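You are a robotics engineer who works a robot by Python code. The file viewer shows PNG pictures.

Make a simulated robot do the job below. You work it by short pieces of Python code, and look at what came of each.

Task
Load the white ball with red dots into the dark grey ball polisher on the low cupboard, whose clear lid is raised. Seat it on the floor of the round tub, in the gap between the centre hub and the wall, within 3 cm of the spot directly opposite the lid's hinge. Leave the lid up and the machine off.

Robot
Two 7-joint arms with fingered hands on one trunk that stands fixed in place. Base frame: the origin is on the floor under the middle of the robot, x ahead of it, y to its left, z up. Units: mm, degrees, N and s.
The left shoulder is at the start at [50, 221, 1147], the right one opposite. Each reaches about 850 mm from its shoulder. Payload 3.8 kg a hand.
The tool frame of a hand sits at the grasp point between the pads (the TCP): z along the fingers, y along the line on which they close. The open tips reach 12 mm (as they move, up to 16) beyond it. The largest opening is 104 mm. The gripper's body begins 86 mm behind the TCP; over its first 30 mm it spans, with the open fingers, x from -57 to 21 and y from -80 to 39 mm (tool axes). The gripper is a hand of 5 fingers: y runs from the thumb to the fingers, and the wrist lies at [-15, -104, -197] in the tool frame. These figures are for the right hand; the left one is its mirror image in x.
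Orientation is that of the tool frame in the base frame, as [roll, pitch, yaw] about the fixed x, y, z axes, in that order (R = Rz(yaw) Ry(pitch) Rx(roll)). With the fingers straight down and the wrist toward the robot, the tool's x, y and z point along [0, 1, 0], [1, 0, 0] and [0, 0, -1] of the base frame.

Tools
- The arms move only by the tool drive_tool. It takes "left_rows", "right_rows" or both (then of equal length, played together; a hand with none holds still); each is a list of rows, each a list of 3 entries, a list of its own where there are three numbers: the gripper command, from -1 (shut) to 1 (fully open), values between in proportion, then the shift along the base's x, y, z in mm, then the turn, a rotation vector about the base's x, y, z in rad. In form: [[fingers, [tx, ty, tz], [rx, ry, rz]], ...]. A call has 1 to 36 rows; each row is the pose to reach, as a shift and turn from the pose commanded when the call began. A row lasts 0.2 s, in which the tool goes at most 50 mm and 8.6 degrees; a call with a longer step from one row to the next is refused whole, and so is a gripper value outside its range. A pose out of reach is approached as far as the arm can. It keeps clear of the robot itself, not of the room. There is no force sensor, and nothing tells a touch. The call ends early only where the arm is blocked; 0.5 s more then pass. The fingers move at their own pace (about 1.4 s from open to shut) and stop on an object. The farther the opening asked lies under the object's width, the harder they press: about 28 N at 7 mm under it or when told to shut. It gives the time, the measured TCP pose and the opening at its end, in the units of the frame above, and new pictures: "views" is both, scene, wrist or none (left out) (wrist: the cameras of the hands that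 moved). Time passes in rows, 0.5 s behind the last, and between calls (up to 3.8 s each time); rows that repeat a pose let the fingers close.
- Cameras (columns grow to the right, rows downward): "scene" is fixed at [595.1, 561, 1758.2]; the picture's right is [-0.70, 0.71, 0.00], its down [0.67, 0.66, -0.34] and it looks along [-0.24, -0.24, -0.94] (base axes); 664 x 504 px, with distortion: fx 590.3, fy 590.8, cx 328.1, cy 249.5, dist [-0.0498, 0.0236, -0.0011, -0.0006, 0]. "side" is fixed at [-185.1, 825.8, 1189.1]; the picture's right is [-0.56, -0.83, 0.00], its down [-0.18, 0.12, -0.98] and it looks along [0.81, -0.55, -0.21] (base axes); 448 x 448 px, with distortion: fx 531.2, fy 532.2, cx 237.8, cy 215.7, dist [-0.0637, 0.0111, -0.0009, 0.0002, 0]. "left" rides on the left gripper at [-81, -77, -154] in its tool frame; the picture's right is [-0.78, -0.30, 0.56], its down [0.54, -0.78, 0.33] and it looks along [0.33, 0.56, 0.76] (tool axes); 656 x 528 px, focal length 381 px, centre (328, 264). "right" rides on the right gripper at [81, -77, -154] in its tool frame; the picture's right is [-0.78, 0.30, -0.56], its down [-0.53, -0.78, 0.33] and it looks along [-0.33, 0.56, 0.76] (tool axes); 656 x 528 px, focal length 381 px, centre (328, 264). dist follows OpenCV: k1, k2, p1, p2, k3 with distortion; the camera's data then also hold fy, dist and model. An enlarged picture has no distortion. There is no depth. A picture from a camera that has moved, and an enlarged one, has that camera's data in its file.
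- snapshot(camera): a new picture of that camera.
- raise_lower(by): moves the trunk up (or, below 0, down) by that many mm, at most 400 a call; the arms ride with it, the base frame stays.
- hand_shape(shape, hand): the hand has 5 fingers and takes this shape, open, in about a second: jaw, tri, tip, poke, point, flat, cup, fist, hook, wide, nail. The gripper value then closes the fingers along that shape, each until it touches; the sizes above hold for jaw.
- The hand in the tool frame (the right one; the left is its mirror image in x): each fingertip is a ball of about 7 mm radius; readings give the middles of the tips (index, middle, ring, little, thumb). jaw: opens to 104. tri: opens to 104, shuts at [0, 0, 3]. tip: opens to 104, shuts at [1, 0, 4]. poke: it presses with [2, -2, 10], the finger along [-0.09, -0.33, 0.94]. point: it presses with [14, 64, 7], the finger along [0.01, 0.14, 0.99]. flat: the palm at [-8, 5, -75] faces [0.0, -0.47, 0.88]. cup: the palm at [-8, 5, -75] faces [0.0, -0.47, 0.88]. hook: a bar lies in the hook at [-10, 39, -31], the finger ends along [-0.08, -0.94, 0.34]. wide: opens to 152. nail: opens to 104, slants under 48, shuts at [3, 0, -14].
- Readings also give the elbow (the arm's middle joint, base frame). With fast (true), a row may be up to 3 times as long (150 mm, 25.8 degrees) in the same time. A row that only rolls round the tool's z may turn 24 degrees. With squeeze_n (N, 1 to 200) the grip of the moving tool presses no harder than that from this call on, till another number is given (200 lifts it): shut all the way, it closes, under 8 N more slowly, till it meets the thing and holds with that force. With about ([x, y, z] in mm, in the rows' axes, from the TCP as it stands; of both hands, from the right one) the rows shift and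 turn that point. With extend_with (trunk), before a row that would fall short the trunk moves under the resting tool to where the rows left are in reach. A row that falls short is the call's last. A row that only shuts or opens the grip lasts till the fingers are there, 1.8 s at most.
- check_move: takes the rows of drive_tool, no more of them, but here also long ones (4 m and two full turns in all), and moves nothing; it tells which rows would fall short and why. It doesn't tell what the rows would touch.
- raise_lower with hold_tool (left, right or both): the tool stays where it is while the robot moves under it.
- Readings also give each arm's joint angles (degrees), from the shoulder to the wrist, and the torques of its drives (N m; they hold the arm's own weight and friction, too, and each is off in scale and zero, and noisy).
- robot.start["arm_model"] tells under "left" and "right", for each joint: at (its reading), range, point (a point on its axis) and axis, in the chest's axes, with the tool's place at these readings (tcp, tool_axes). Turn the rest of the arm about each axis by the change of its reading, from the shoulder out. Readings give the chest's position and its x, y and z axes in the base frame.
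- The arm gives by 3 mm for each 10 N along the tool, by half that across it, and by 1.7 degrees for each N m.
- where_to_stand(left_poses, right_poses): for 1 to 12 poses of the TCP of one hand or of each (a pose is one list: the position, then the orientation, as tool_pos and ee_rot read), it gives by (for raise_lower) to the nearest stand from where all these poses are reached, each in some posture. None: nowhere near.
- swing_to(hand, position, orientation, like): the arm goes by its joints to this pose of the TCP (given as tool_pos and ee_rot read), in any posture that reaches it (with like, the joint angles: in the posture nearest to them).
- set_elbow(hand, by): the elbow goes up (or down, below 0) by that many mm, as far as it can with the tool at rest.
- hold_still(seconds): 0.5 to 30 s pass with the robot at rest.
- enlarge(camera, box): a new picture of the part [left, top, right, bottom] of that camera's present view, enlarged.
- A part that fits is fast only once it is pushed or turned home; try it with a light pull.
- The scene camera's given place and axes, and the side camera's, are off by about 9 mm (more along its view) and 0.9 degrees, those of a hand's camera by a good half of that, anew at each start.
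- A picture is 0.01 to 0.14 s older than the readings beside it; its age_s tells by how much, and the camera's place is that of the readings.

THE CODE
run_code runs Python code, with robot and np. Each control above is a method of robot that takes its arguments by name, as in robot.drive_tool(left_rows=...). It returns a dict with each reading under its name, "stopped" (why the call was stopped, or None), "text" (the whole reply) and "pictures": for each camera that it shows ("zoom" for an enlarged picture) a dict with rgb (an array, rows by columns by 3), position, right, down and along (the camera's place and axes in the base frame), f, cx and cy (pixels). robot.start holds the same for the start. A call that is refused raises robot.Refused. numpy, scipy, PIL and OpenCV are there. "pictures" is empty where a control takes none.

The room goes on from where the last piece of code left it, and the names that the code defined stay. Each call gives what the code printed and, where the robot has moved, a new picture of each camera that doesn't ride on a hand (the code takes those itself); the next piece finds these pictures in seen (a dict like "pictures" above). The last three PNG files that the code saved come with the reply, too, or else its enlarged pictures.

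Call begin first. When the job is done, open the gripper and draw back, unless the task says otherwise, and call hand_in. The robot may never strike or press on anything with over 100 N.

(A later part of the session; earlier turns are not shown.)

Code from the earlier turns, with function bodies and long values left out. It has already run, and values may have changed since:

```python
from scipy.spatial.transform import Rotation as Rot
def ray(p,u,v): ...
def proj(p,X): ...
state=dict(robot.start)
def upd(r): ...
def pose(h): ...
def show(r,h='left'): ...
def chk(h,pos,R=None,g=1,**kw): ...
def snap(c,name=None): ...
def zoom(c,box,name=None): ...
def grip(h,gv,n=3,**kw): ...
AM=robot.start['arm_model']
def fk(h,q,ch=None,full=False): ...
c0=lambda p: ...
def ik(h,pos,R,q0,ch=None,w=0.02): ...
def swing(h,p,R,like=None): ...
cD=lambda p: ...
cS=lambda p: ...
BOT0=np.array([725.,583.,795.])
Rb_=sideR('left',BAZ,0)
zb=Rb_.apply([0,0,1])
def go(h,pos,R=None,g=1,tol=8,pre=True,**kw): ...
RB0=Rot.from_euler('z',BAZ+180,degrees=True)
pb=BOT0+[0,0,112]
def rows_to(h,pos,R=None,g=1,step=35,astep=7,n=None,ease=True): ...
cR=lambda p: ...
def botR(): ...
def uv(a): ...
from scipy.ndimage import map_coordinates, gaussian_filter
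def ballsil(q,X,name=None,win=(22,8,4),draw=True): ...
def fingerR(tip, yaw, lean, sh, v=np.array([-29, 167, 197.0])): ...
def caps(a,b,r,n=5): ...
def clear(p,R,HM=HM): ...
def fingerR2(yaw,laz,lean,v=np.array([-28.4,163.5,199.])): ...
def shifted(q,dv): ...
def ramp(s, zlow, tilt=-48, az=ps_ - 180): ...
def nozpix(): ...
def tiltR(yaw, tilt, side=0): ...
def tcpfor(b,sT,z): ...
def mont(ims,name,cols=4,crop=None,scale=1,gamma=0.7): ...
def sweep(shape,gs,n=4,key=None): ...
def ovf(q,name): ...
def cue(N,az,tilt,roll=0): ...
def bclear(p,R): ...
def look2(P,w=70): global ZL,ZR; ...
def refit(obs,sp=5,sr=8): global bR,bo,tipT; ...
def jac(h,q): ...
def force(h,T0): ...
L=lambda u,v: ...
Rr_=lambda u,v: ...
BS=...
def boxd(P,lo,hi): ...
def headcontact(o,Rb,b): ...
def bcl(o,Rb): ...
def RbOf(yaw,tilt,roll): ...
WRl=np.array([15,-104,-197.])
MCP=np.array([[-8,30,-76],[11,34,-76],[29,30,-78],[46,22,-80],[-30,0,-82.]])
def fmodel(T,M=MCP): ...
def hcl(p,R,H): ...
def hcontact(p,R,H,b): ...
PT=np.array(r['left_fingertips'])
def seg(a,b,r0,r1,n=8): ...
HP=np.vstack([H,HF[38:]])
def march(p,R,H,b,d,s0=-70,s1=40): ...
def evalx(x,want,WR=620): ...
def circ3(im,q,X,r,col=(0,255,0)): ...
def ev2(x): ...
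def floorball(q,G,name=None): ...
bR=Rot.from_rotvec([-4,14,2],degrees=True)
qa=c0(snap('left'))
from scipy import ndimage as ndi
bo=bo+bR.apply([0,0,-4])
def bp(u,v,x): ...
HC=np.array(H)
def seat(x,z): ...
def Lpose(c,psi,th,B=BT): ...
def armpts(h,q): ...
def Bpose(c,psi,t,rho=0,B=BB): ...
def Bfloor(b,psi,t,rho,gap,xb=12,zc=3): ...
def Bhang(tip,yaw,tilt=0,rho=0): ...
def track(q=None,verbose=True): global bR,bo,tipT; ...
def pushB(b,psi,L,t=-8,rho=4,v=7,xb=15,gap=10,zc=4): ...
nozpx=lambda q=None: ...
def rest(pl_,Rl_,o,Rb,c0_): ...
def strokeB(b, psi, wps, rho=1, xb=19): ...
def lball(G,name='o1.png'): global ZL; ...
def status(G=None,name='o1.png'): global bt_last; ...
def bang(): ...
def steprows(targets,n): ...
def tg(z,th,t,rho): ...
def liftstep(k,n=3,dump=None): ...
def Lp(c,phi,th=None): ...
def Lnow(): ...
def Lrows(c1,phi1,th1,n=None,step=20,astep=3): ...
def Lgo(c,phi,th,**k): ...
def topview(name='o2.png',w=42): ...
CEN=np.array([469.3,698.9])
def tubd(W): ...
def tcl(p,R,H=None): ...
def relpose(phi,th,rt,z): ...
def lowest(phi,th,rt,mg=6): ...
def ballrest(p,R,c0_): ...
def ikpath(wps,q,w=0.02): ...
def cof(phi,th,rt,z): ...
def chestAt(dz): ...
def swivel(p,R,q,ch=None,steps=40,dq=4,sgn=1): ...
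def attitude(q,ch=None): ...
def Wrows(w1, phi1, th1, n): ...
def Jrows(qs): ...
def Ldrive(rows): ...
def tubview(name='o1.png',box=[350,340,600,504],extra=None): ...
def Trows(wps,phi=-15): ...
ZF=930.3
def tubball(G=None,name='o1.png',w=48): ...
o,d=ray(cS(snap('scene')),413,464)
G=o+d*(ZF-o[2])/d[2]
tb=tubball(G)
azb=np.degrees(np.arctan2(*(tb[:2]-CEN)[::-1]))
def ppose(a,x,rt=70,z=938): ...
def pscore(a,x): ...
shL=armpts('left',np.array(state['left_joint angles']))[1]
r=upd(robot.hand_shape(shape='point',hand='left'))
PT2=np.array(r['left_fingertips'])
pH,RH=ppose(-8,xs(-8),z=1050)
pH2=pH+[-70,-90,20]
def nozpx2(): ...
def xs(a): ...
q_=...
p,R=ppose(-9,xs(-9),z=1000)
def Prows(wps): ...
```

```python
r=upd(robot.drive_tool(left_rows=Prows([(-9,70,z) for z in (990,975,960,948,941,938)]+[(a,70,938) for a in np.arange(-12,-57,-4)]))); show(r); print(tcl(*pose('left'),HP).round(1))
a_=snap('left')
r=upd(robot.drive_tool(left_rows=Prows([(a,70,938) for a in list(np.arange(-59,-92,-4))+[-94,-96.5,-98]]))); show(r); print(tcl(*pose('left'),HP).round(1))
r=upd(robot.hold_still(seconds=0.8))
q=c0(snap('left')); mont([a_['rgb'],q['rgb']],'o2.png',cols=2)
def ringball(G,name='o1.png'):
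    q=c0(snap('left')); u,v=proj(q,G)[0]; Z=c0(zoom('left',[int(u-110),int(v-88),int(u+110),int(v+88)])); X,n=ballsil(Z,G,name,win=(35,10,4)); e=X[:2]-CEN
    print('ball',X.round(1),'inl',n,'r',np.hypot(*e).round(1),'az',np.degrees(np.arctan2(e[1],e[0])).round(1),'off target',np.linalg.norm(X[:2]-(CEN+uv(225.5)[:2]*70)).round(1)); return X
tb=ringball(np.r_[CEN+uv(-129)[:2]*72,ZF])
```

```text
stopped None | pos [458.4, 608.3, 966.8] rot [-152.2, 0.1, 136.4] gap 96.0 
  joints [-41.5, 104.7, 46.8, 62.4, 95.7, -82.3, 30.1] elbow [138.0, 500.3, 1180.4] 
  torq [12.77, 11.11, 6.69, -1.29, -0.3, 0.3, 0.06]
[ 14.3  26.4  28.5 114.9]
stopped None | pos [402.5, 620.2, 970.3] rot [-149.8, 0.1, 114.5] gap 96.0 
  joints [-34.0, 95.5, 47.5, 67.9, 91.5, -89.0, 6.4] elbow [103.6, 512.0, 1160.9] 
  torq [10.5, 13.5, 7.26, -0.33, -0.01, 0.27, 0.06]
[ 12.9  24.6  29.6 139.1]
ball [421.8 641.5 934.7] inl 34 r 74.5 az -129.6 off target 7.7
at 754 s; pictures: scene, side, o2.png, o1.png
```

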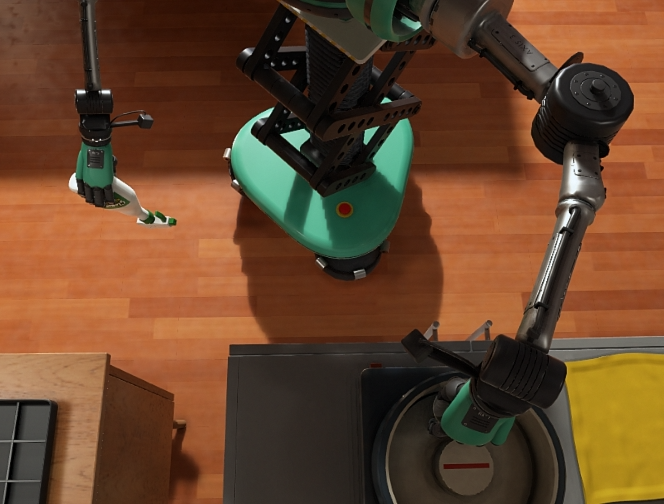

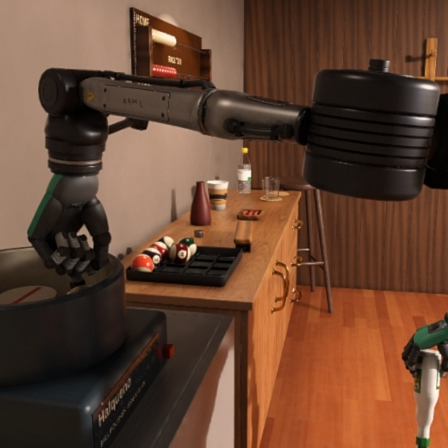

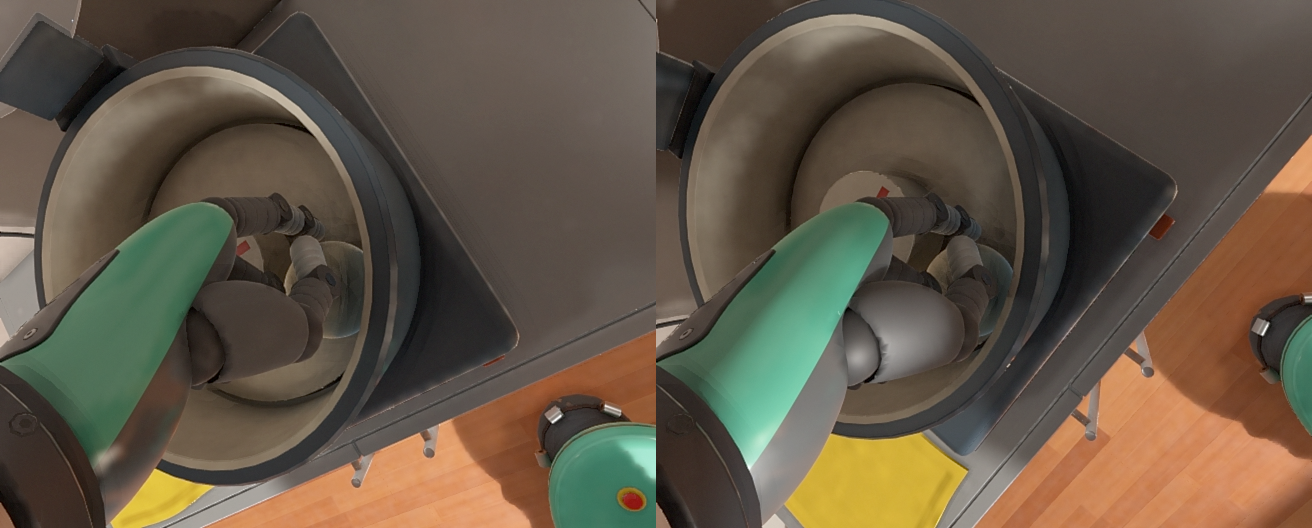

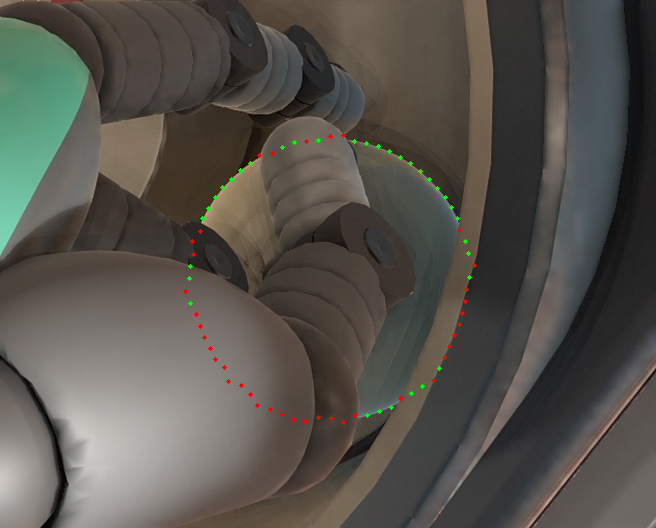

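```python
r=upd(robot.drive_tool(left_rows=Prows([(-99.5,71,938),(-101,72,938),(-102,72,938),(-102,72,938),(-98,71,939),(-92,70,943),(-90,70,960),(-90,70,985),(-90,70,1015),(-90,70,1040)]))); show(r)
p,R=pose('left'); go('left',p+[0,-150,20],R,g=1,step=25)
r=upd(robot.hold_still(seconds=1.0))
tb=tubball(np.r_[CEN+uv(-134)[:2]*73,ZF]); tubview('o2.png'); print('off',np.linalg.norm(tb[:2]-(CEN+uv(225.5)[:2]*70)))
track(); q=cR(snap('right')); ovf(q,'o3.png')
```

```text
stopped None | pos [412.6, 614.1, 1073.5] rot [-150.0, -0.2, 118.7] gap 96.0 
  joints [-27.3, 104.7, 49.2, 59.7, 93.1, -99.5, 8.7] elbow [124.7, 497.8, 1204.3] 
  torq [10.51, 14.95, 6.35, -0.56, -0.06, 0.3, 0.02]
stopped None | pos [410.9, 462.7, 1093.4] rot [-150.0, -0.3, 118.6] gap 96.0 
  joints [-23.9, 99.8, 55.1, 91.4, 94.7, -106.2, 37.2] elbow [105.5, 504.0, 1190.0] 
  torq [10.17, 12.9, 6.99, -1.63, -0.11, 0.34, 0.04]
ball [417.1 644.  935.3] on floor [416.1 644.5 930.3] inl 69 r 76.1 az -134.4
off 6.133228746487179
track [-0.1 13.3 -1.3] res 1.1 tip [ 473.9 -156.3  343.4]
at 760 s; pictures: scene, side, o1.png, o2.png, o3.png
```

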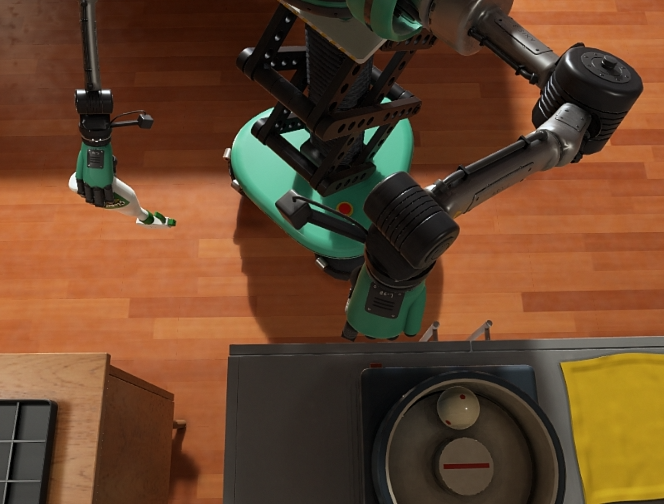

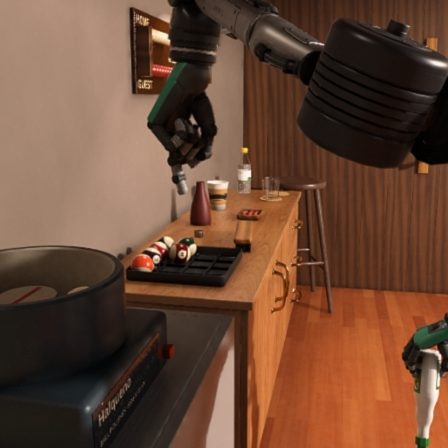

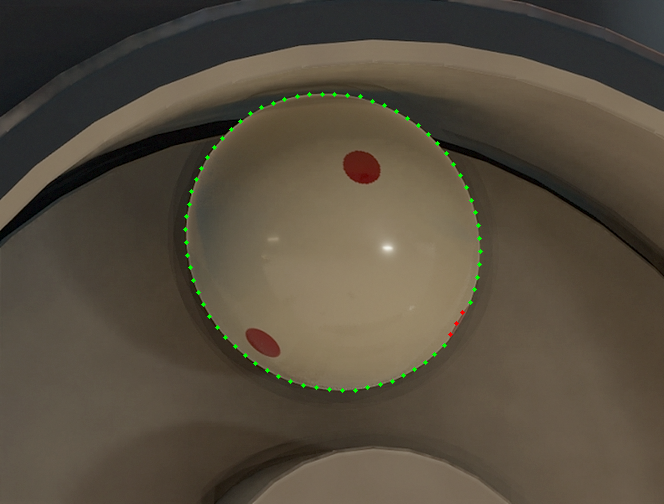

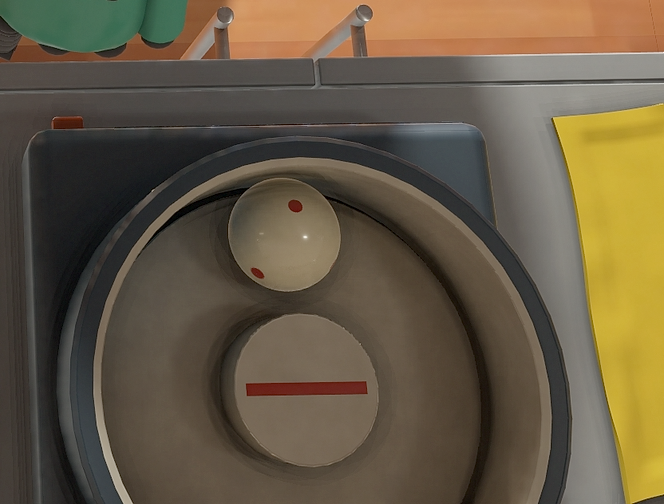

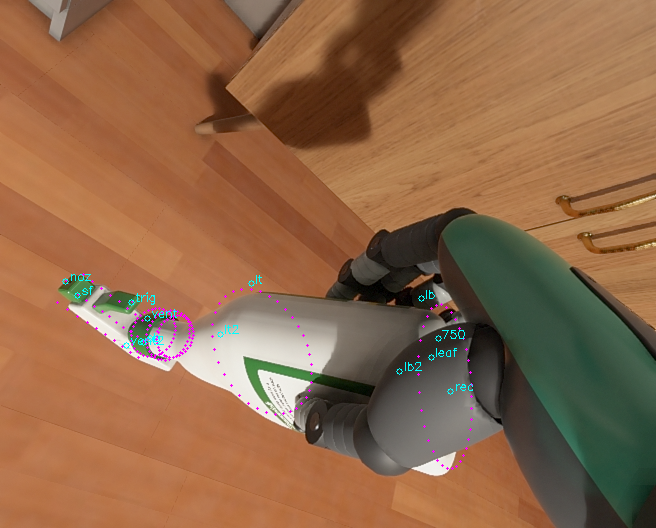

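```python
print(BOT0,RB0.as_euler('xyz',degrees=True),pb,Rb_.as_euler('xyz',degrees=True),zb)
print('bo',bo,bR.as_rotvec(degrees=True),bang())
TR=np.array(state['right_fingertips']); print('right tips in bottle',bR.inv().apply(TR-bo).round())
def jawmodel(gap):
    y=gap/2+7; H=[]
    for t,m,b in zip(([-6,y,3.6],[11,y,3.6],[27.5,y,0],[43,y+1,-12]),MCP[:4],(9,17,13,8)):
        t=np.array(t,float); mid=(t+m)/2+[0,b*np.clip((60-y)/25,0.4,1),0]; H+=seg(t,mid,7,9,7)+seg(mid,m,9,10,6)
    H+=seg([0,-y,3],[-2,-y-13,-16],7.5,10,4)+seg([-2,-y-13,-16],[-5,-y-13,-50],10,12,5)+seg([-5,-y-13,-50],[-8,-42,-112],16,17,7)
    return np.vstack([H,HC[-36:]])
def graspB(beta,h,x=0):
    s,c=np.sin(np.radians(beta)),np.cos(np.radians(beta)); return np.array([x,0,h],float),Rot.from_matrix(np.array([[s,0,-c],[0,-1,0],[-c,0,-s]]).T)
JR=jawmodel(54)*[-1,1,1,1]; WRb=bR.inv().apply(JR[:,:3]-bo)
for beta in (15,22,30,38):
  for h in (104,110,116):
    pg,Rg=graspB(beta,h); o_=[]
    for gap,back in ((56,0),(95,0),(95,40)):
        JL=jawmodel(gap); W=pg+Rg.apply(JL[:,:3]-[0,0,back]); o_.append((np.linalg.norm(W[:,None]-WRb[None],axis=2)-JL[:,3:4]-JR[:,3][None]).min())
    JL=jawmodel(95); W=pg+Rg.apply(JL[:,:3]); TRG=np.r_[BS,np.array([[42,0,202],[44,0,215],[42,0,228],[36,0,244.]])]
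    print(beta,h,'hands',np.round(o_),'bottle-open hand',(np.linalg.norm(W[:,None]-TRG[None],axis=2)-JL[:,3:4]).min().round(),'tips',(pg+Rg.apply([[-6,35,3.6],[11,35,3.6],[27.5,35,0],[43,35,-12]]))[:,[0,2]].round().tolist())
```

```text
[725. 583. 795.] [   0.    0. -155.] [725. 583. 907.] [-25.  90.   0.] [0.91 0.42 0.  ]
bo [-46.61  -8.04 -40.2 ] [-3.44 29.33  3.05] (np.float64(39.56968564195823), np.float64(-0.6101632195669748), np.float64(18.879181829536602))
right tips in bottle [[ 26.  32.  68.]
 [ 11.  33.  58.]
 [ -2.  35.  46.]
 [-10.  36.  29.]
 [ 19. -29.  59.]]
15 104 hands [-5.  8. 31.] bottle-open hand 15.0 tips [[-5.0, 109.0], [-1.0, 92.0], [7.0, 77.0], [23.0, 66.0]]
15 110 hands [ 0. 12. 36.] bottle-open hand 17.0 tips [[-5.0, 115.0], [-1.0, 98.0], [7.0, 83.0], [23.0, 72.0]]
15 116 hands [ 6. 17. 40.] bottle-open hand 17.0 tips [[-5.0, 121.0], [-1.0, 104.0], [7.0, 89.0], [23.0, 78.0]]
22 104 hands [-0. 11. 36.] bottle-open hand 16.0 tips [[-6.0, 108.0], [1.0, 92.0], [10.0, 79.0], [27.0, 69.0]]
22 110 hands [ 5. 15. 41.] bottle-open hand 16.0 tips [[-6.0, 114.0], [1.0, 98.0], [10.0, 85.0], [27.0, 75.0]]
22 116 hands [10. 20. 46.] bottle-open hand 16.0 tips [[-6.0, 120.0], [1.0, 104.0], [10.0, 91.0], [27.0, 81.0]]
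30 104 hands [ 6. 15. 42.] bottle-open hand 15.0 tips [[-6.0, 107.0], [2.0, 93.0], [14.0, 80.0], [32.0, 73.0]]
30 110 hands [10. 19. 47.] bottle-open hand 15.0 tips [[-6.0, 113.0], [2.0, 99.0], [14.0, 86.0], [32.0, 79.0]]
30 116 hands [15. 24. 51.] bottle-open hand 16.0 tips [[-6.0, 119.0], [2.0, 105.0], [14.0, 92.0], [32.0, 85.0]]
38 104 hands [10. 19. 47.] bottle-open hand 14.0 tips [[-7.0, 107.0], [4.0, 93.0], [17.0, 82.0], [36.0, 78.0]]
38 110 hands [16. 24. 52.] bottle-open hand 15.0 tips [[-7.0, 113.0], [4.0, 99.0], [17.0, 88.0], [36.0, 84.0]]
38 116 hands [21. 28. 57.] bottle-open hand 16.0 tips [[-7.0, 119.0], [4.0, 105.0], [17.0, 94.0], [36.0, 90.0]]
at 760 s; pictures: none, as the robot has not moved
```

```python
r=upd(robot.raise_lower(by=-40)); print(r['stopped'],r['chest position'],r['left_tool_pos'],r['right_tool_pos'],r['right_ee_rot']); track()
BETA,HG=35,112; pg,Rg=graspB(BETA,HG)
pHome=BOT0+RB0.apply(pg); RHome=RB0*Rg; print(pHome,RHome.as_euler('xyz',degrees=True),RHome.apply([0,0,1]),RHome.apply([1,0,0]),tcl(pHome,RHome,jawmodel(95)).round())
rng=np.random.default_rng(1)
def margin(h,q): lo,hi=np.array(AM[h]['range']).T; return np.minimum(q-lo,hi-q).min()
def sols(h,p,R,n=14):
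    lo,hi=np.array(AM[h]['range']).T; out=[]
    for i in range(n):
        q0=np.r_[rng.uniform(0,70),rng.uniform(15,70),rng.uniform(-10,70)*(1 if h=='left' else -1),90,rng.uniform(-140,140),rng.uniform(-90,90),rng.uniform(-150,150)]
        q,e1,e2=ik(h,p,R,q0)
        if e1<1 and e2<0.5: out.append(q)
    return sorted(out,key=lambda q:-margin(h,q))
print('home'); [print(q.round(),armpts('left',q)[3].round()) for q in sols('left',pHome,RHome)[:7]]
def transfer(G,alpha,rho=19):
    Rb=RbOf(alpha+90,0,rho); o=np.array(G,float)-Rb.apply(pg); R=Rb*bR.inv(); return (np.array(G,float),Rb*Rg),(o-R.apply(bo),R)
for alpha in (-45,-20,10):
    (p1,R1_),(p2,R2_)=transfer([480,10,880],alpha); print('alpha',alpha,R1_.apply([0,0,1]).round(2),R1_.apply([1,0,0]).round(2),p2.round())
    for q in sols('left',p1,R1_)[:4]: print('  L',q.round(),armpts('left',q)[3].round())
    q,e1,e2=ik('right',p2,R2_,np.array(state['right_joint angles'])); print('  R',q.round(),round(e1,1))
print(np.round(state['left_joint angles']),np.round(state['right_joint angles']))
```

```text
None [28.8, -0.4, 1100.8] [411.1, 464.6, 1052.7] [510.3, -200.8, 511.7] [-177.3, 10.1, 133.4]
track [ 0.3 13.4 -1.6] res 1.1 tip [ 469.9 -156.6  306.2]
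[725. 583. 907.] [-180.   55. -155.] [ 0.74  0.35 -0.57] [-0.52 -0.24 -0.82] [ 79. 164. -30.  71.]
home
[ 66.  30. -17.  50. -24. -70. 132.] [294. 358. 965.]
[ 65.  17.  10.  50. -47. -63. 121.] [309. 309. 951.]
[ 67.  31. -20.  50. -21. -70. 133.] [292. 363. 969.]
[ 66.  14.  16.  50. -52. -61. 119.] [313. 298. 951.]
[ 67.  10.  23.  50. -58. -59. 117.] [318. 285. 954.]
[ 69.   7.  32.  50. 114.  55. -65.] [324. 269. 959.]
[ 70.   6.  34.  50. -68. -54. 115.] [326. 266. 961.]
alpha -45 [ 0.68 -0.68  0.28] [-0.19  0.19  0.96] [480.  14. 938.]
  L [ 19.  34. -27. 103. -43.  53. -16.] [124. 371. 847.]
  L [ 32.  47. -48. 103. -18.  46. -33.] [161. 420. 898.]
  L [ 21.  37. -31. 103. -39.  51. -19.] [131. 383. 857.]
  L [ 21.  37. -31. 103. -38.  51. -19.] [132. 385. 858.]
  R [ 80.  27. -60. 116.  54. -89.  23.] 0.0
alpha -20 [ 0.9  -0.33  0.28] [-0.26  0.09  0.96] [479.  14. 938.]
  L [  7.  35. -31. 118. -36.  20. -34.] [ 73. 375. 844.]
  L [  5.  32. -28. 118. -45.  22. -27.] [ 63. 362. 836.]
  L [  5.  32. -28. 118. -44.  22. -28.] [ 64. 363. 837.]
  L [ -3.  14. -15. 118. -74.  37.  -9.] [ 24. 282. 809.]
  R [ 81.  32. -60. 112.  71. -79.  -4.] 0.0
alpha 10 [0.95 0.17 0.28] [-0.27 -0.05  0.96] [477.  13. 938.]
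  L [ 24.  38. -64. 122. -80. -41.   2.] [134. 379. 855.]
  L [-11.   4. -28. 122. -32.   3. -74.] [-21. 229. 813.]
  L [-12.   2. -27. 122. -59.   5. -49.] [-27. 218. 815.]
  L [  -7.   11.  -32.  122. -120.   -5.   17.] [ -4. 259. 811.]
  R [ 79.  29. -55. 102.  88. -83. -40.] 0.0
[   5.  102.   27.   94.   99. -103.   37.] [ 41.  42. -67.  76.  40. -25.  -2.]
at 761 s; pictures: scene, side, 1314_zoom.png
```

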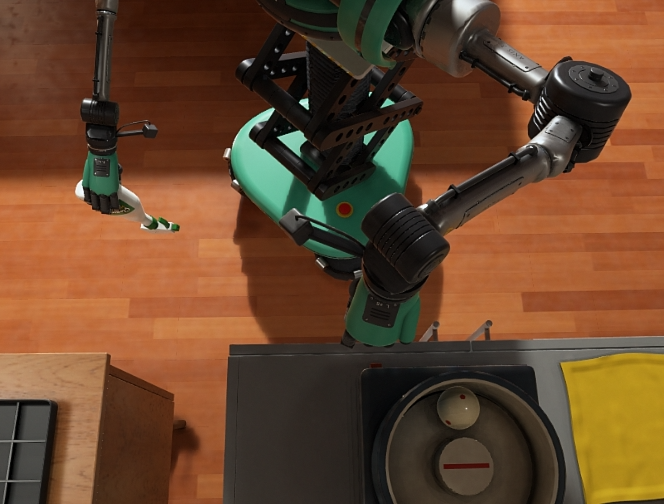

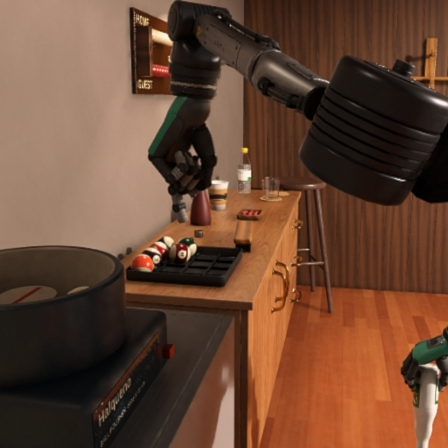

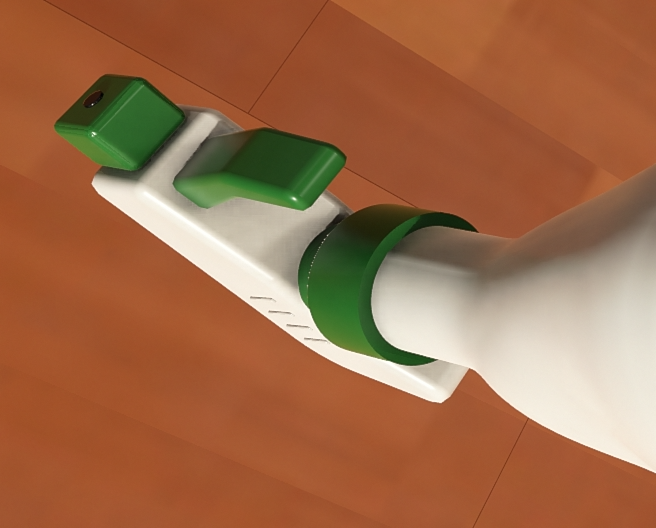

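```python
p,R=pose('left'); go('left',[420,330,1030],R,g=1,step=28)
r=upd(robot.hand_shape(shape='jaw',hand='left'))
ALPHA=-45; GT=np.array([490,0,880.])
(p1,R1_),(p2,R2_)=transfer(GT,ALPHA); pw=p1-R1_.apply([0,0,135]); qw=ik('left',pw,R1_,np.array([19,34,-27,103,-43,53,-16.]))[0]; print(pw,qw.round())
swing('left',pw,R1_,like=qw)
go('right',[520,-130,760],None,g=-1,step=25); track()
(p1,R1_),(p2,R2_)=transfer(GT,ALPHA)
go('right',p2+[20,-30,0],R2_,g=-1,step=22); track()
go('right',p2,R2_,g=-1,step=15); q=track(); ovf(q,'o3.png')
qa=c0(snap('left')); ovf(qa,'o2.png')
```

```text
stopped None | pos [420.8, 329.0, 1030.2] rot [-150.0, -0.3, 118.5] gap 96.0 
  joints [-2.6, 113.2, 30.1, 109.6, 109.9, -91.6, 58.0] elbow [125.9, 482.7, 1213.0] 
  torq [11.2, 10.02, 7.0, -3.61, -0.3, 0.19, -0.04]
[398.24  91.76 842.79] [ -5.  42. -13. 111. -36.  63. -26.]
Traceback (most recent call last):
  File "code205", line 5, in <module>
    swing('left',pw,R1_,like=qw)
    ~~~~~^^^^^^^^^^^^^^^^^^^^^^^
  File "code32", line 4, in swing
    r=upd(robot.swing_to(hand=h,position=[float(v) for v in p],orientation=[float(v) for v in R.as_euler('xyz',degrees=True)],**kw)); show(r,h); return r
          ~~~~~~~~~~~~~~^^^^^^^^^^^^^^^^^^^^^^^^^^^^^^^^^^^^^^^^^^^^^^^^^^^^^^^^^^^^^^^^^^^^^^^^^^^^^^^^^^^^^^^^^^^^^^^^^^^^^^^^^^^
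Refused: it found no way there; nothing moved
at 765 s; pictures: scene, side
```

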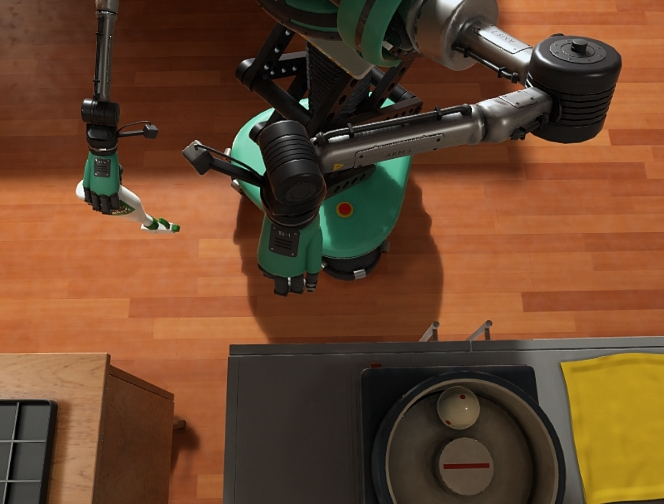

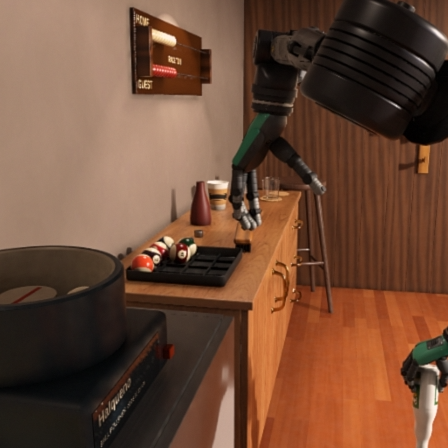

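```python
JL=jawmodel(104)
def roomcl(p,R,H):
    W=p+R.apply(H[:,:3]); s=(892-W[:,0]-W[:,1])/1.414; cup=np.where(s>0,np.hypot(s,np.maximum(W[:,2]-800,0)),W[:,2]-800)-H[:,3]
    d=W[:,:2]-CEN; pol=np.hypot(np.maximum(np.hypot(*d.T)-190,0),np.maximum(W[:,2]-975,0))-H[:,3]
    return round(cup.min()),round(pol.min()),round((W[:,0]-H[:,3]).min())
qA=np.array(state['left_joint angles'])
for k in np.linspace(0,1,9):
    q_=qA*(1-k)+qw*k; p,Rm=fk('left',q_); print(round(k,2),q_.round(),p.round(),roomcl(p,Rot.from_matrix(Rm),JL))
```

```text
0.0 [ -3. 113.  30. 110. 110. -92.  58.] [ 421.  329. 1031.] (197, 113, 364)
0.12 [ -3. 104.  25. 110.  92. -72.  47.] [495. 375. 988.] (165, 75, 382)
0.25 [ -3.  95.  19. 110.  73. -53.  37.] [553. 412. 958.] (140, 71, 379)
0.38 [ -3.  87.  14. 110.  55. -34.  26.] [590. 425. 937.] (103, 61, 372)
0.5 [ -4.  78.   9. 110.  37. -14.  16.] [605. 405. 920.] (77, 43, 360)
0.62 [ -4.  69.   3. 110.  19.   5.   5.] [596. 352. 904.] (59, 58, 346)
0.75 [ -4.  60.  -2. 110.   0.  25.  -5.] [559. 272. 886.] (45, 89, 329)
0.88 [ -5.  51.  -7. 110. -18.  44. -16.] [492. 179. 865.] (96, 133, 311)
1.0 [ -5.  42. -13. 111. -36.  63. -26.] [398.  92. 843.] (138, 187, 293)
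at 765 s; pictures: none, as the robot has not moved
```

```python
WP=[qA,np.array([15,88,12,120,80,-65,42.]),np.array([25,58,-5,120,35,-25,15.]),np.array([18,44,-15,115,-10,28,-10.]),qw]
for a,b in zip(WP[:-1],WP[1:]):
    for k in (0.5,1):
        q_=a*(1-k)+b*k; p,Rm=fk('left',q_); print(q_.round(),p.round(),roomcl(p,Rot.from_matrix(Rm),JL))
ok=all(min(roomcl(fk('left',a*(1-k)+b*k)[0],Rot.from_matrix(fk('left',a*(1-k)+b*k)[1]),JL)[:2])>80 for a,b in zip(WP[:-1],WP[1:]) for k in (0.25,0.5,0.75,1)); print(ok)
if ok:
    for q_ in WP[1:]:
        p,Rm=fk('left',q_); swing('left',p,Rot.from_matrix(Rm),like=q_)
```

```text
[  6. 101.  21. 115.  95. -78.  50.] [ 462.  350. 1002.] (175, 96, 358)
[ 15.  88.  12. 120.  80. -65.  42.] [507. 333. 992.] (183, 130, 344)
[ 20.  73.   4. 120.  58. -45.  28.] [579. 319. 998.] (160, 145, 355)
[ 25.  58.  -5. 120.  35. -25.  15.] [ 620.  263. 1033.] (176, 157, 370)
[ 22.  51. -10. 118.  12.   2.   2.] [ 615.  215. 1040.] (178, 158, 377)
[ 18.  44. -15. 115. -10.  28. -10.] [ 560.  133. 1021.] (154, 188, 373)
[  7.  43. -14. 113. -23.  46. -18.] [494. 110. 933.] (126, 184, 341)
[ -5.  42. -13. 111. -36.  63. -26.] [398.  92. 843.] (138, 187, 293)
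True
stopped None | pos [507.0, 332.7, 991.9] rot [176.6, 12.1, 95.0] gap 96.4 
  joints [11.9, 88.5, 15.3, 120.0, 80.6, -65.0, 41.7] elbow [100.1, 515.2, 1093.8] 
  torq [10.07, 11.88, 8.12, -1.23, -0.65, 0.8, -0.03]
stopped None | pos [620.5, 262.9, 1033.4] rot [125.6, -13.6, 72.8] gap 96.4 
  joints [32.9, 73.2, -19.7, 120.0, 12.2, -19.2, 49.9] elbow [128.0, 496.1, 1018.6] 
  torq [11.08, 9.83, 8.42, 1.74, -0.38, 0.66, 0.14]
Traceback (most recent call last):
  File "code207", line 8, in <module>
    p,Rm=fk('left',q_); swing('left',p,Rot.from_matrix(Rm),like=q_)
                        ~~~~~^^^^^^^^^^^^^^^^^^^^^^^^^^^^^^^^^^^^^^
  File "code32", line 4, in swing
    r=upd(robot.swing_to(hand=h,position=[float(v) for v in p],orientation=[float(v) for v in R.as_euler('xyz',degrees=True)],**kw)); show(r,h); return r
          ~~~~~~~~~~~~~~^^^^^^^^^^^^^^^^^^^^^^^^^^^^^^^^^^^^^^^^^^^^^^^^^^^^^^^^^^^^^^^^^^^^^^^^^^^^^^^^^^^^^^^^^^^^^^^^^^^^^^^^^^^
Refused: it found no way there; nothing moved
at 771 s; pictures: scene, side
```

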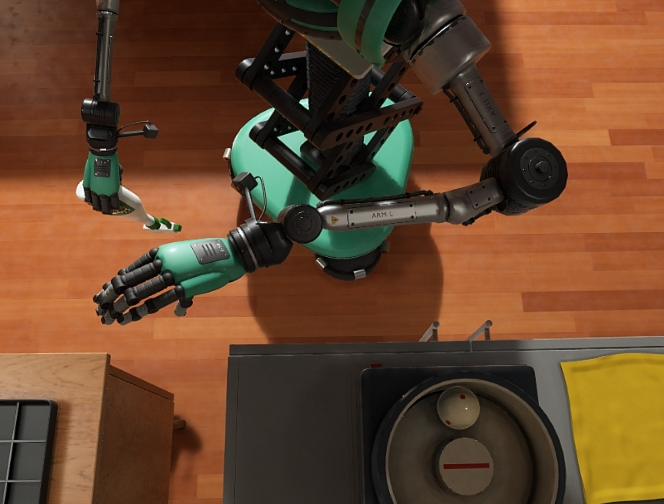

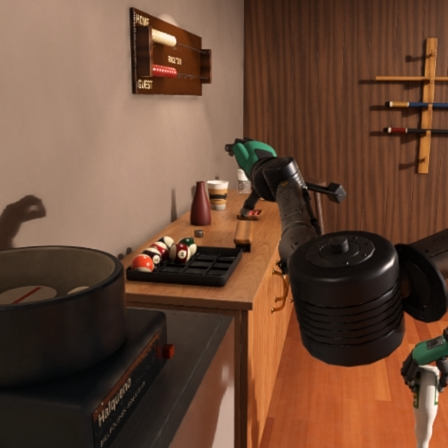

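```python
def Jrows(qs,gv=1):
    q0=np.array(state['left_joint angles']); p0,R0=fk('left',q0); rows=[]
    for q_ in qs:
        p_,R_=fk('left',q_); rows.append([gv,(p_-p0).tolist(),Rot.from_matrix(R_@R0.T).as_rotvec().tolist()])
    return rows
qA=np.array(state['left_joint angles'])
for alpha in (-45,-25,-5,15):
    (p1,R1_),(p2,R2_)=transfer(GT,alpha); pw=p1-R1_.apply([0,0,135])
    print(alpha,'slerp:',robot.check_move(left_rows=rows_to('left',pw,R1_,1,step=25,astep=6))['text'].split('\n')[0][:260])
    print('    ',[q.round().tolist() for q in sols('left',pw,R1_,8)[:2]])
print('joint path:',robot.check_move(left_rows=Jrows([qA*(1-k)+qw*k for k in np.arange(1,25)/24]))['text'].split('\n')[0][:300])
```

```text
-45 slerp: every row is in reach
     [[-4.0, 45.0, -15.0, 110.0, -33.0, 62.0, -28.0], [-4.0, 44.0, -14.0, 110.0, -34.0, 63.0, -28.0]]
-25 slerp: every row is in reach
     [[-25.0, -3.0, 3.0, 125.0, -76.0, 69.0, -17.0], [-3.0, 61.0, -40.0, 125.0, 14.0, 33.0, -84.0]]
-5 slerp: every row is in reach
     [[-31.0, 16.0, -24.0, 129.0, -43.0, 24.0, -61.0], [-35.0, 8.0, -20.0, 129.0, -58.0, 30.0, -50.0]]
15 slerp: every row is in reach
     [[-23.0, 10.0, -45.0, 119.0, -143.0, -25.0, 24.0], [-23.0, 9.0, -45.0, 119.0, 35.0, 25.0, -155.0]]
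joint path: every row is in reach
at 779 s; pictures: scene, side
```

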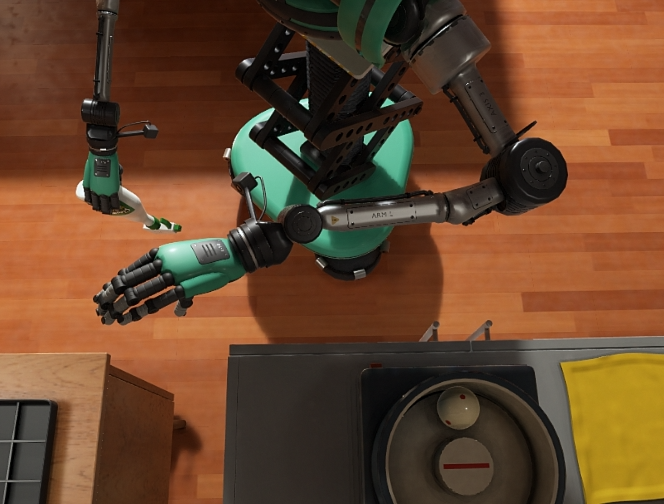

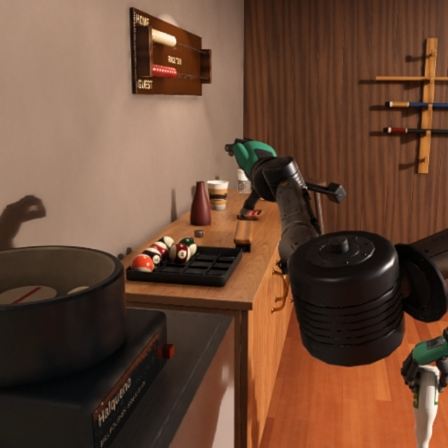

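```python
(p1,R1_),(p2,R2_)=transfer(GT,ALPHA); pw=p1-R1_.apply([0,0,135])
go('left',pw,R1_,g=1,step=25,astep=6)
qA=np.array(state['left_joint angles'])
RU=Rot.from_euler('z',-45,degrees=True)*RHome; pU=np.array([540,130,930.])
for q in sols('left',pU,RU,10)[:5]: print('upright',q.round())
print('slerp',np.degrees((RU*R1_.inv()).magnitude()),robot.check_move(left_rows=rows_to('left',pU,RU,1,step=25,astep=6.5))['text'].split('\n')[0][:260])
go('right',[520,-130,760],None,g=-1,step=25); track()
(p1,R1_),(p2,R2_)=transfer(GT,ALPHA)
go('right',p2+[25,-35,0],R2_,g=-1,step=22); track()
(p1,R1_),(p2,R2_)=transfer(GT,ALPHA)
go('right',p2,R2_,g=-1,step=15); q=track(); ovf(q,'o3.png')
qa=c0(snap('left')); ovf(qa,'o2.png')
```

```text
stopped None | pos [398.6, 91.7, 841.6] rot [0.4, -74.2, 134.5] gap 96.4 
  joints [-6.8, 33.5, -6.0, 110.5, -45.5, 68.7, -19.2] elbow [19.1, 378.3, 851.7] 
  torq [5.16, 4.86, 3.33, 6.52, 1.4, 0.34, 0.16]
upright [ 29.  17. -34. 131. 151.  98. -66.]
upright [  43.   32.  -47.  131.  -14. -105.  131.]
upright [ 13. -14. -22. 131. -47. -79.  89.]
upright [ 11. -20. -20. 131. -49. -75.  85.]
upright [ 11. -20. -20. 131. -49. -75.  85.]
slerp 175.90559291904475 every row is in reach
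stopped None | pos [518.7, -127.3, 760.5] rot [-177.2, 10.1, 133.3] gap 39.7 
  joints [52.8, 49.1, -56.3, 113.3, 44.3, -63.4, 10.0] elbow [217.0, -423.7, 944.6] 
  torq [14.63, 2.29, 10.11, 5.27, -0.68, 1.67, 0.04]
track: blobs [(116.2, 295.9, 631), (137.7, 330.4, 796)]
stopped None | pos [515.2, -32.9, 936.7] rot [-177.2, 10.3, 138.4] gap 38.8 
  joints [74.8, 31.5, -52.7, 112.9, 55.2, -88.6, 13.6] elbow [309.0, -354.8, 995.7] 
  torq [17.85, -0.67, 9.69, 3.23, -0.89, 1.43, 0.1]
track: blobs [(113.6, 294.3, 633), (134.3, 329.1, 802)]
stopped None | pos [493.0, 6.8, 938.8] rot [-177.1, 10.4, 138.4] gap 39.5 
  joints [76.0, 26.3, -55.5, 114.5, 52.2, -91.5, 19.4] elbow [319.8, -328.7, 985.3] 
  torq [16.52, -0.91, 9.86, 3.25, -0.88, 1.46, 0.01]
track: blobs [(114.0, 292.1, 651), (133.5, 327.6, 792)]
at 798 s; pictures: scene, side, o3.png, o2.png
```

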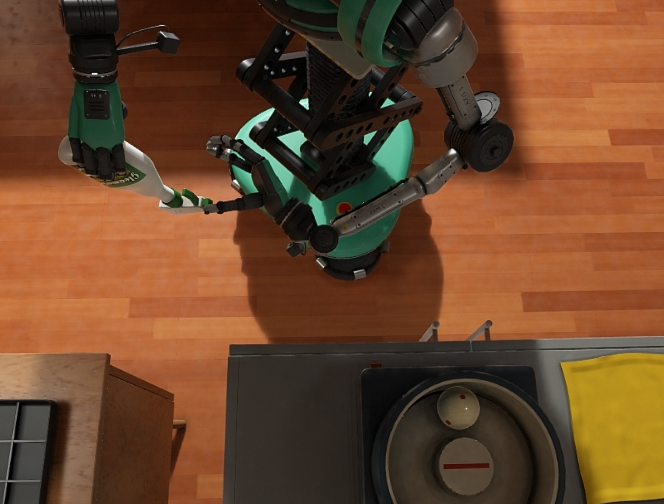

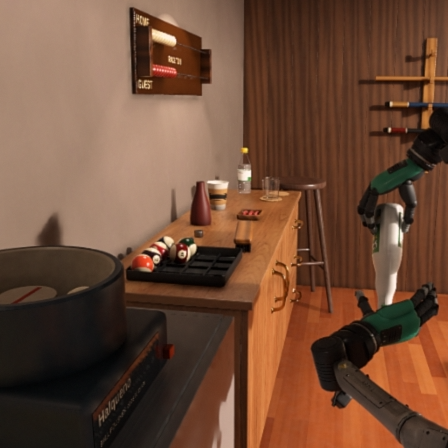

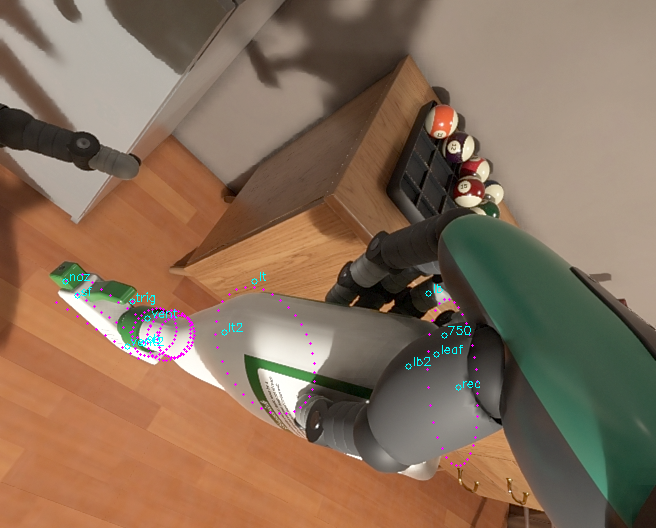

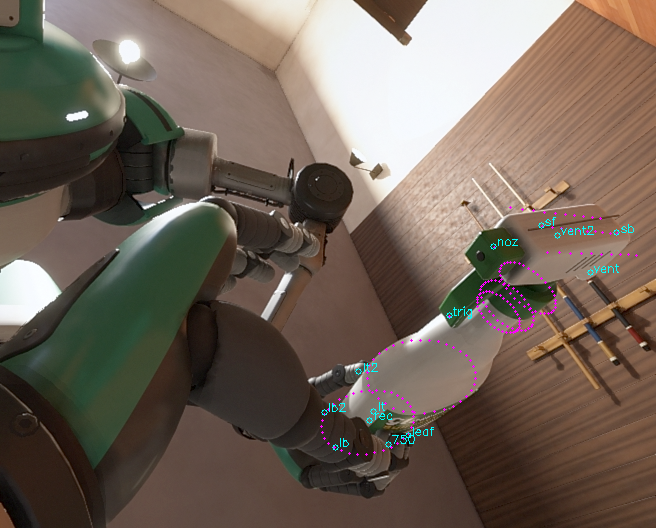

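```python
ZL=c0(zoom('left',[410,170,650,362])); ZR=cR(zoom('right',[35,245,195,373])); ovf(ZL,'o1.png'); ovf(ZR,'o2.png')
ZD=cD(zoom('side',[320,150,448,330])); ovf(ZD,'o3.png'); print(state['right_fingertips'])
```

```text
[[7.0, 27.0, 4.0], [-10.7, 29.5, 3.8], [-29.2, 29.4, 0.1], [-42.8, 27.5, -12.1], [0.4, -29.5, 2.7]]
at 801 s; pictures: o1.png, o2.png, o3.png
```

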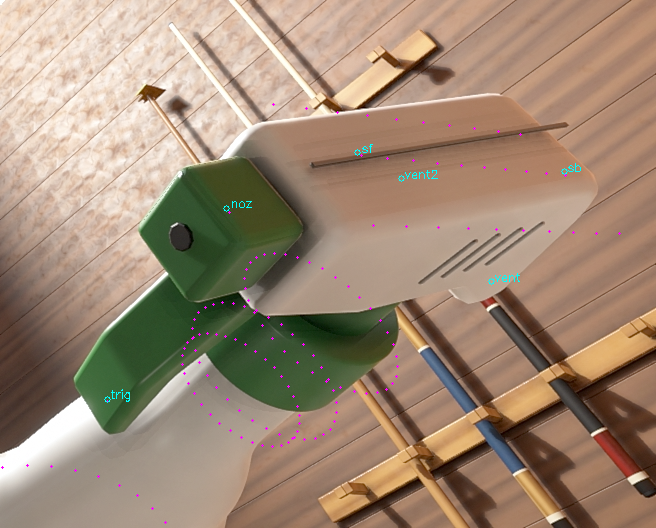

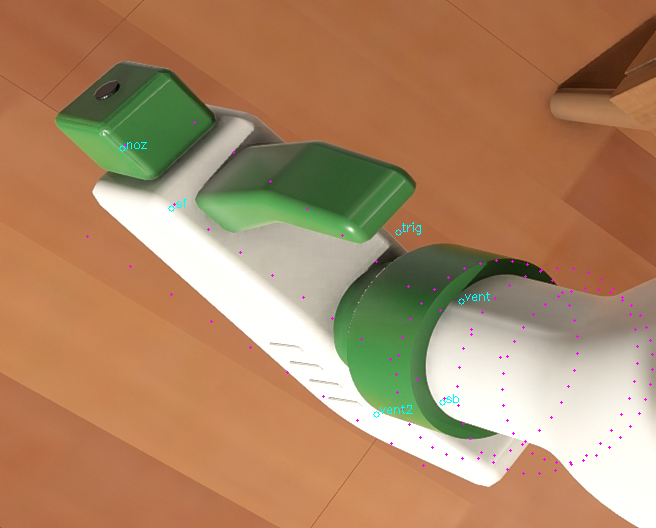

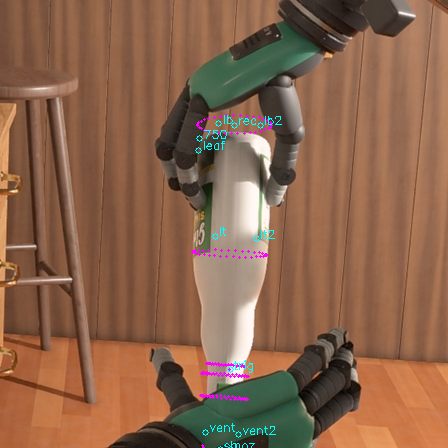

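```python
refit([(ZL,'noz',181,237,1),(ZL,'trig',100,400,2),(ZL,'vent',482,253,1),(ZL,'sf',312,165,1),(ZL,'sb',567,125,1),(ZR,'noz',107,90,1),(ZR,'trig',385,208,1),(ZR,'vent2',314,372,1.)],sp=10,sr=8)
TR=np.array(state['right_fingertips']); print('right tips in bottle',bR.inv().apply(TR-bo).round())
ovf(cR(snap('right')),'o2.png'); ovf(ZD,'o3.png')
o,Rb=botR(); BETA,HG=30,110; pg,Rg=graspB(BETA,HG); pG=o+Rb.apply(pg); RG=Rb*Rg
pr_,Rr2=pose('right'); WR_=pr_+Rr2.apply(JR[:,:3])
for gap in (95,56): J_=jawmodel(gap); W=pG+RG.apply(J_[:,:3]); print(gap,'hands',(np.linalg.norm(W[:,None]-WR_[None],axis=2)-J_[:,3:4]-JR[:,3][None]).min().round())
go('left',pG-RG.apply([0,0,95]),RG,g=0.9,step=25)
print(robot.check_move(left_rows=rows_to('left',pG,RG,0.9,step=20))['text'].split('\n')[0])
qa=c0(snap('left')); ovf(qa,'o1.png')
```

```text
res [0.6 0.6 1.2 0.8 1.2 2.  0.4 1.5 2.5 1.1]
bo [-62.24 -12.51 -21.67] bR [-2.92 37.03  6.92] tip (array([440.33,  56.25, 732.87]), np.float64(40.73635878835381), np.float64(-0.9523513782441152))
right tips in bottle [[ 43.  30.  65.]
 [ 29.  35.  55.]
 [ 17.  37.  41.]
 [ 13.  37.  23.]
 [ 33. -25.  55.]]
95 hands 21.0
56 hands 10.0
stopped None | pos [434.9, 69.2, 867.2] rot [9.2, -86.4, 121.7] gap 97.3 
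  joints [6.4, 41.0, -13.0, 113.3, -50.7, 61.3, 1.8] elbow [75.6, 408.8, 868.0] 
  torq [7.22, 5.71, 4.3, 6.68, 1.37, 0.08, 0.12]
every row is in reach
at 805 s; pictures: scene, side, o2.png, o3.png, o1.png
```

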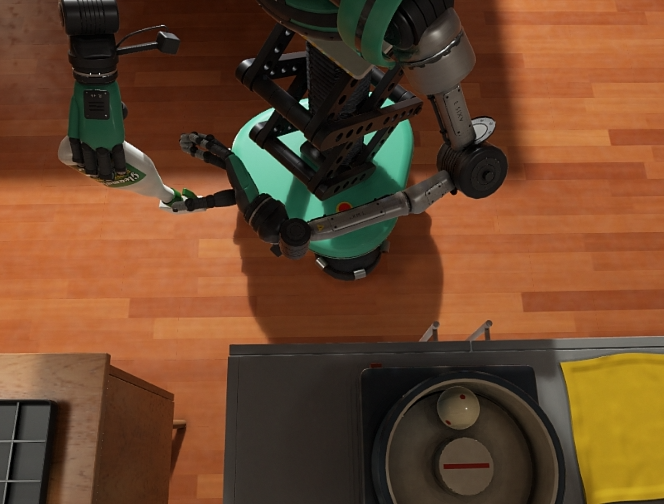

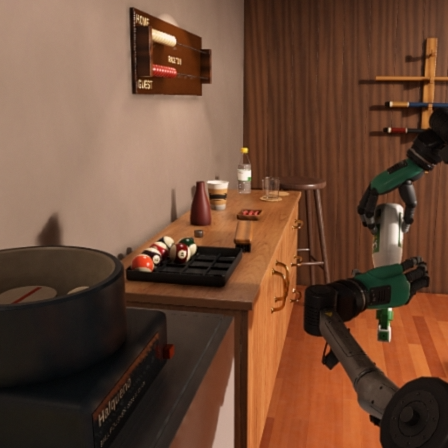

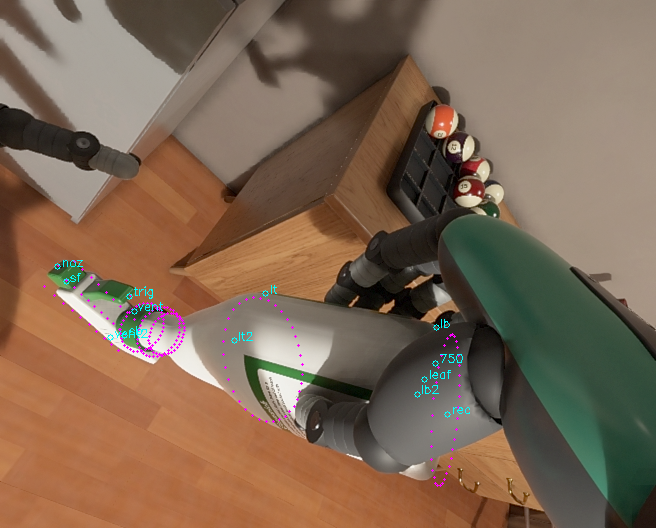

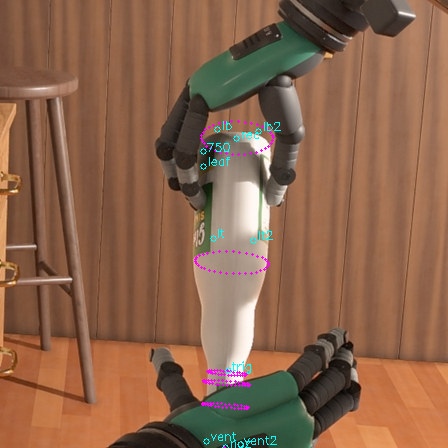

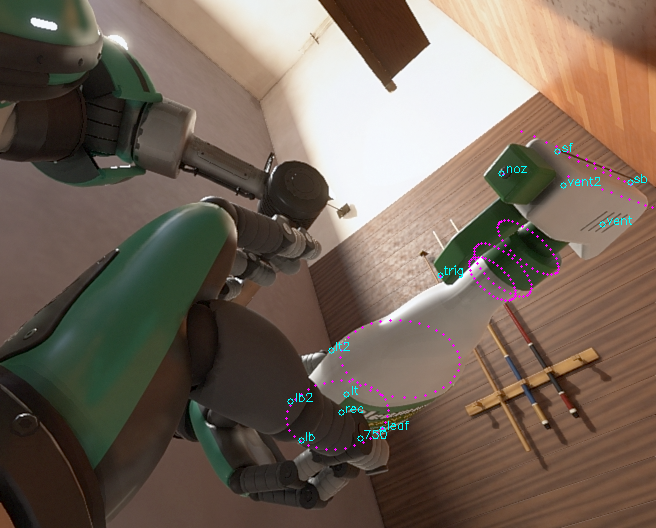

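```python
go('left',pG,RG,g=0.9,step=22)
a_=cR(snap('right'))
r=grip('left',0.35,1,squeeze_n=7); r=grip('left',-1,2,squeeze_n=7); r=grip('left',-1,2,squeeze_n=14); r=grip('left',-1,2,squeeze_n=200)
b_=cR(snap('right')); mont([a_['rgb'],b_['rgb']],'o2.png',cols=2,gamma=0.8)
ZD=cD(zoom('side',[320,170,448,350],'o3.png')); qa=c0(snap('left')); ovf(qa,'o1.png')
```

```text
stopped None | pos [493.8, -5.1, 873.7] rot [17.1, -86.2, 113.7] gap 97.3 
  joints [24.1, 31.0, -26.3, 102.8, -58.1, 56.7, 7.0] elbow [146.5, 359.7, 846.2] 
  torq [11.45, 2.5, 4.72, 7.45, 1.25, -0.15, 0.13]
grip 0.35 gap 72.8 [[-6.3, 43.3, 4.1], [11.7, 41.2, 3.7], [27.6, 43.7, 0.7], [43.3, 44.8, -12.7], [-0.7, -41.6, 2.2]] None
grip -1 gap 49.3 [[-6.5, 28.1, 4.3], [11.1, 29.7, 3.9], [28.1, 30.4, -0.3], [42.4, 27.0, -12.3], [-0.1, -37.3, 3.5]] None
grip -1 gap 48.2 [[-6.5, 28.1, 4.3], [10.9, 28.0, 3.6], [27.8, 29.5, -0.2], [43.2, 27.1, -12.1], [0.2, -36.0, 3.3]] None
grip -1 gap 41.0 [[-6.8, 28.0, 4.2], [10.9, 28.0, 3.6], [27.4, 29.3, 0.7], [43.0, 25.7, -11.8], [-0.1, -35.1, 2.9]] None
at 812 s; pictures: scene, side, o2.png, o3.png, o1.png
```

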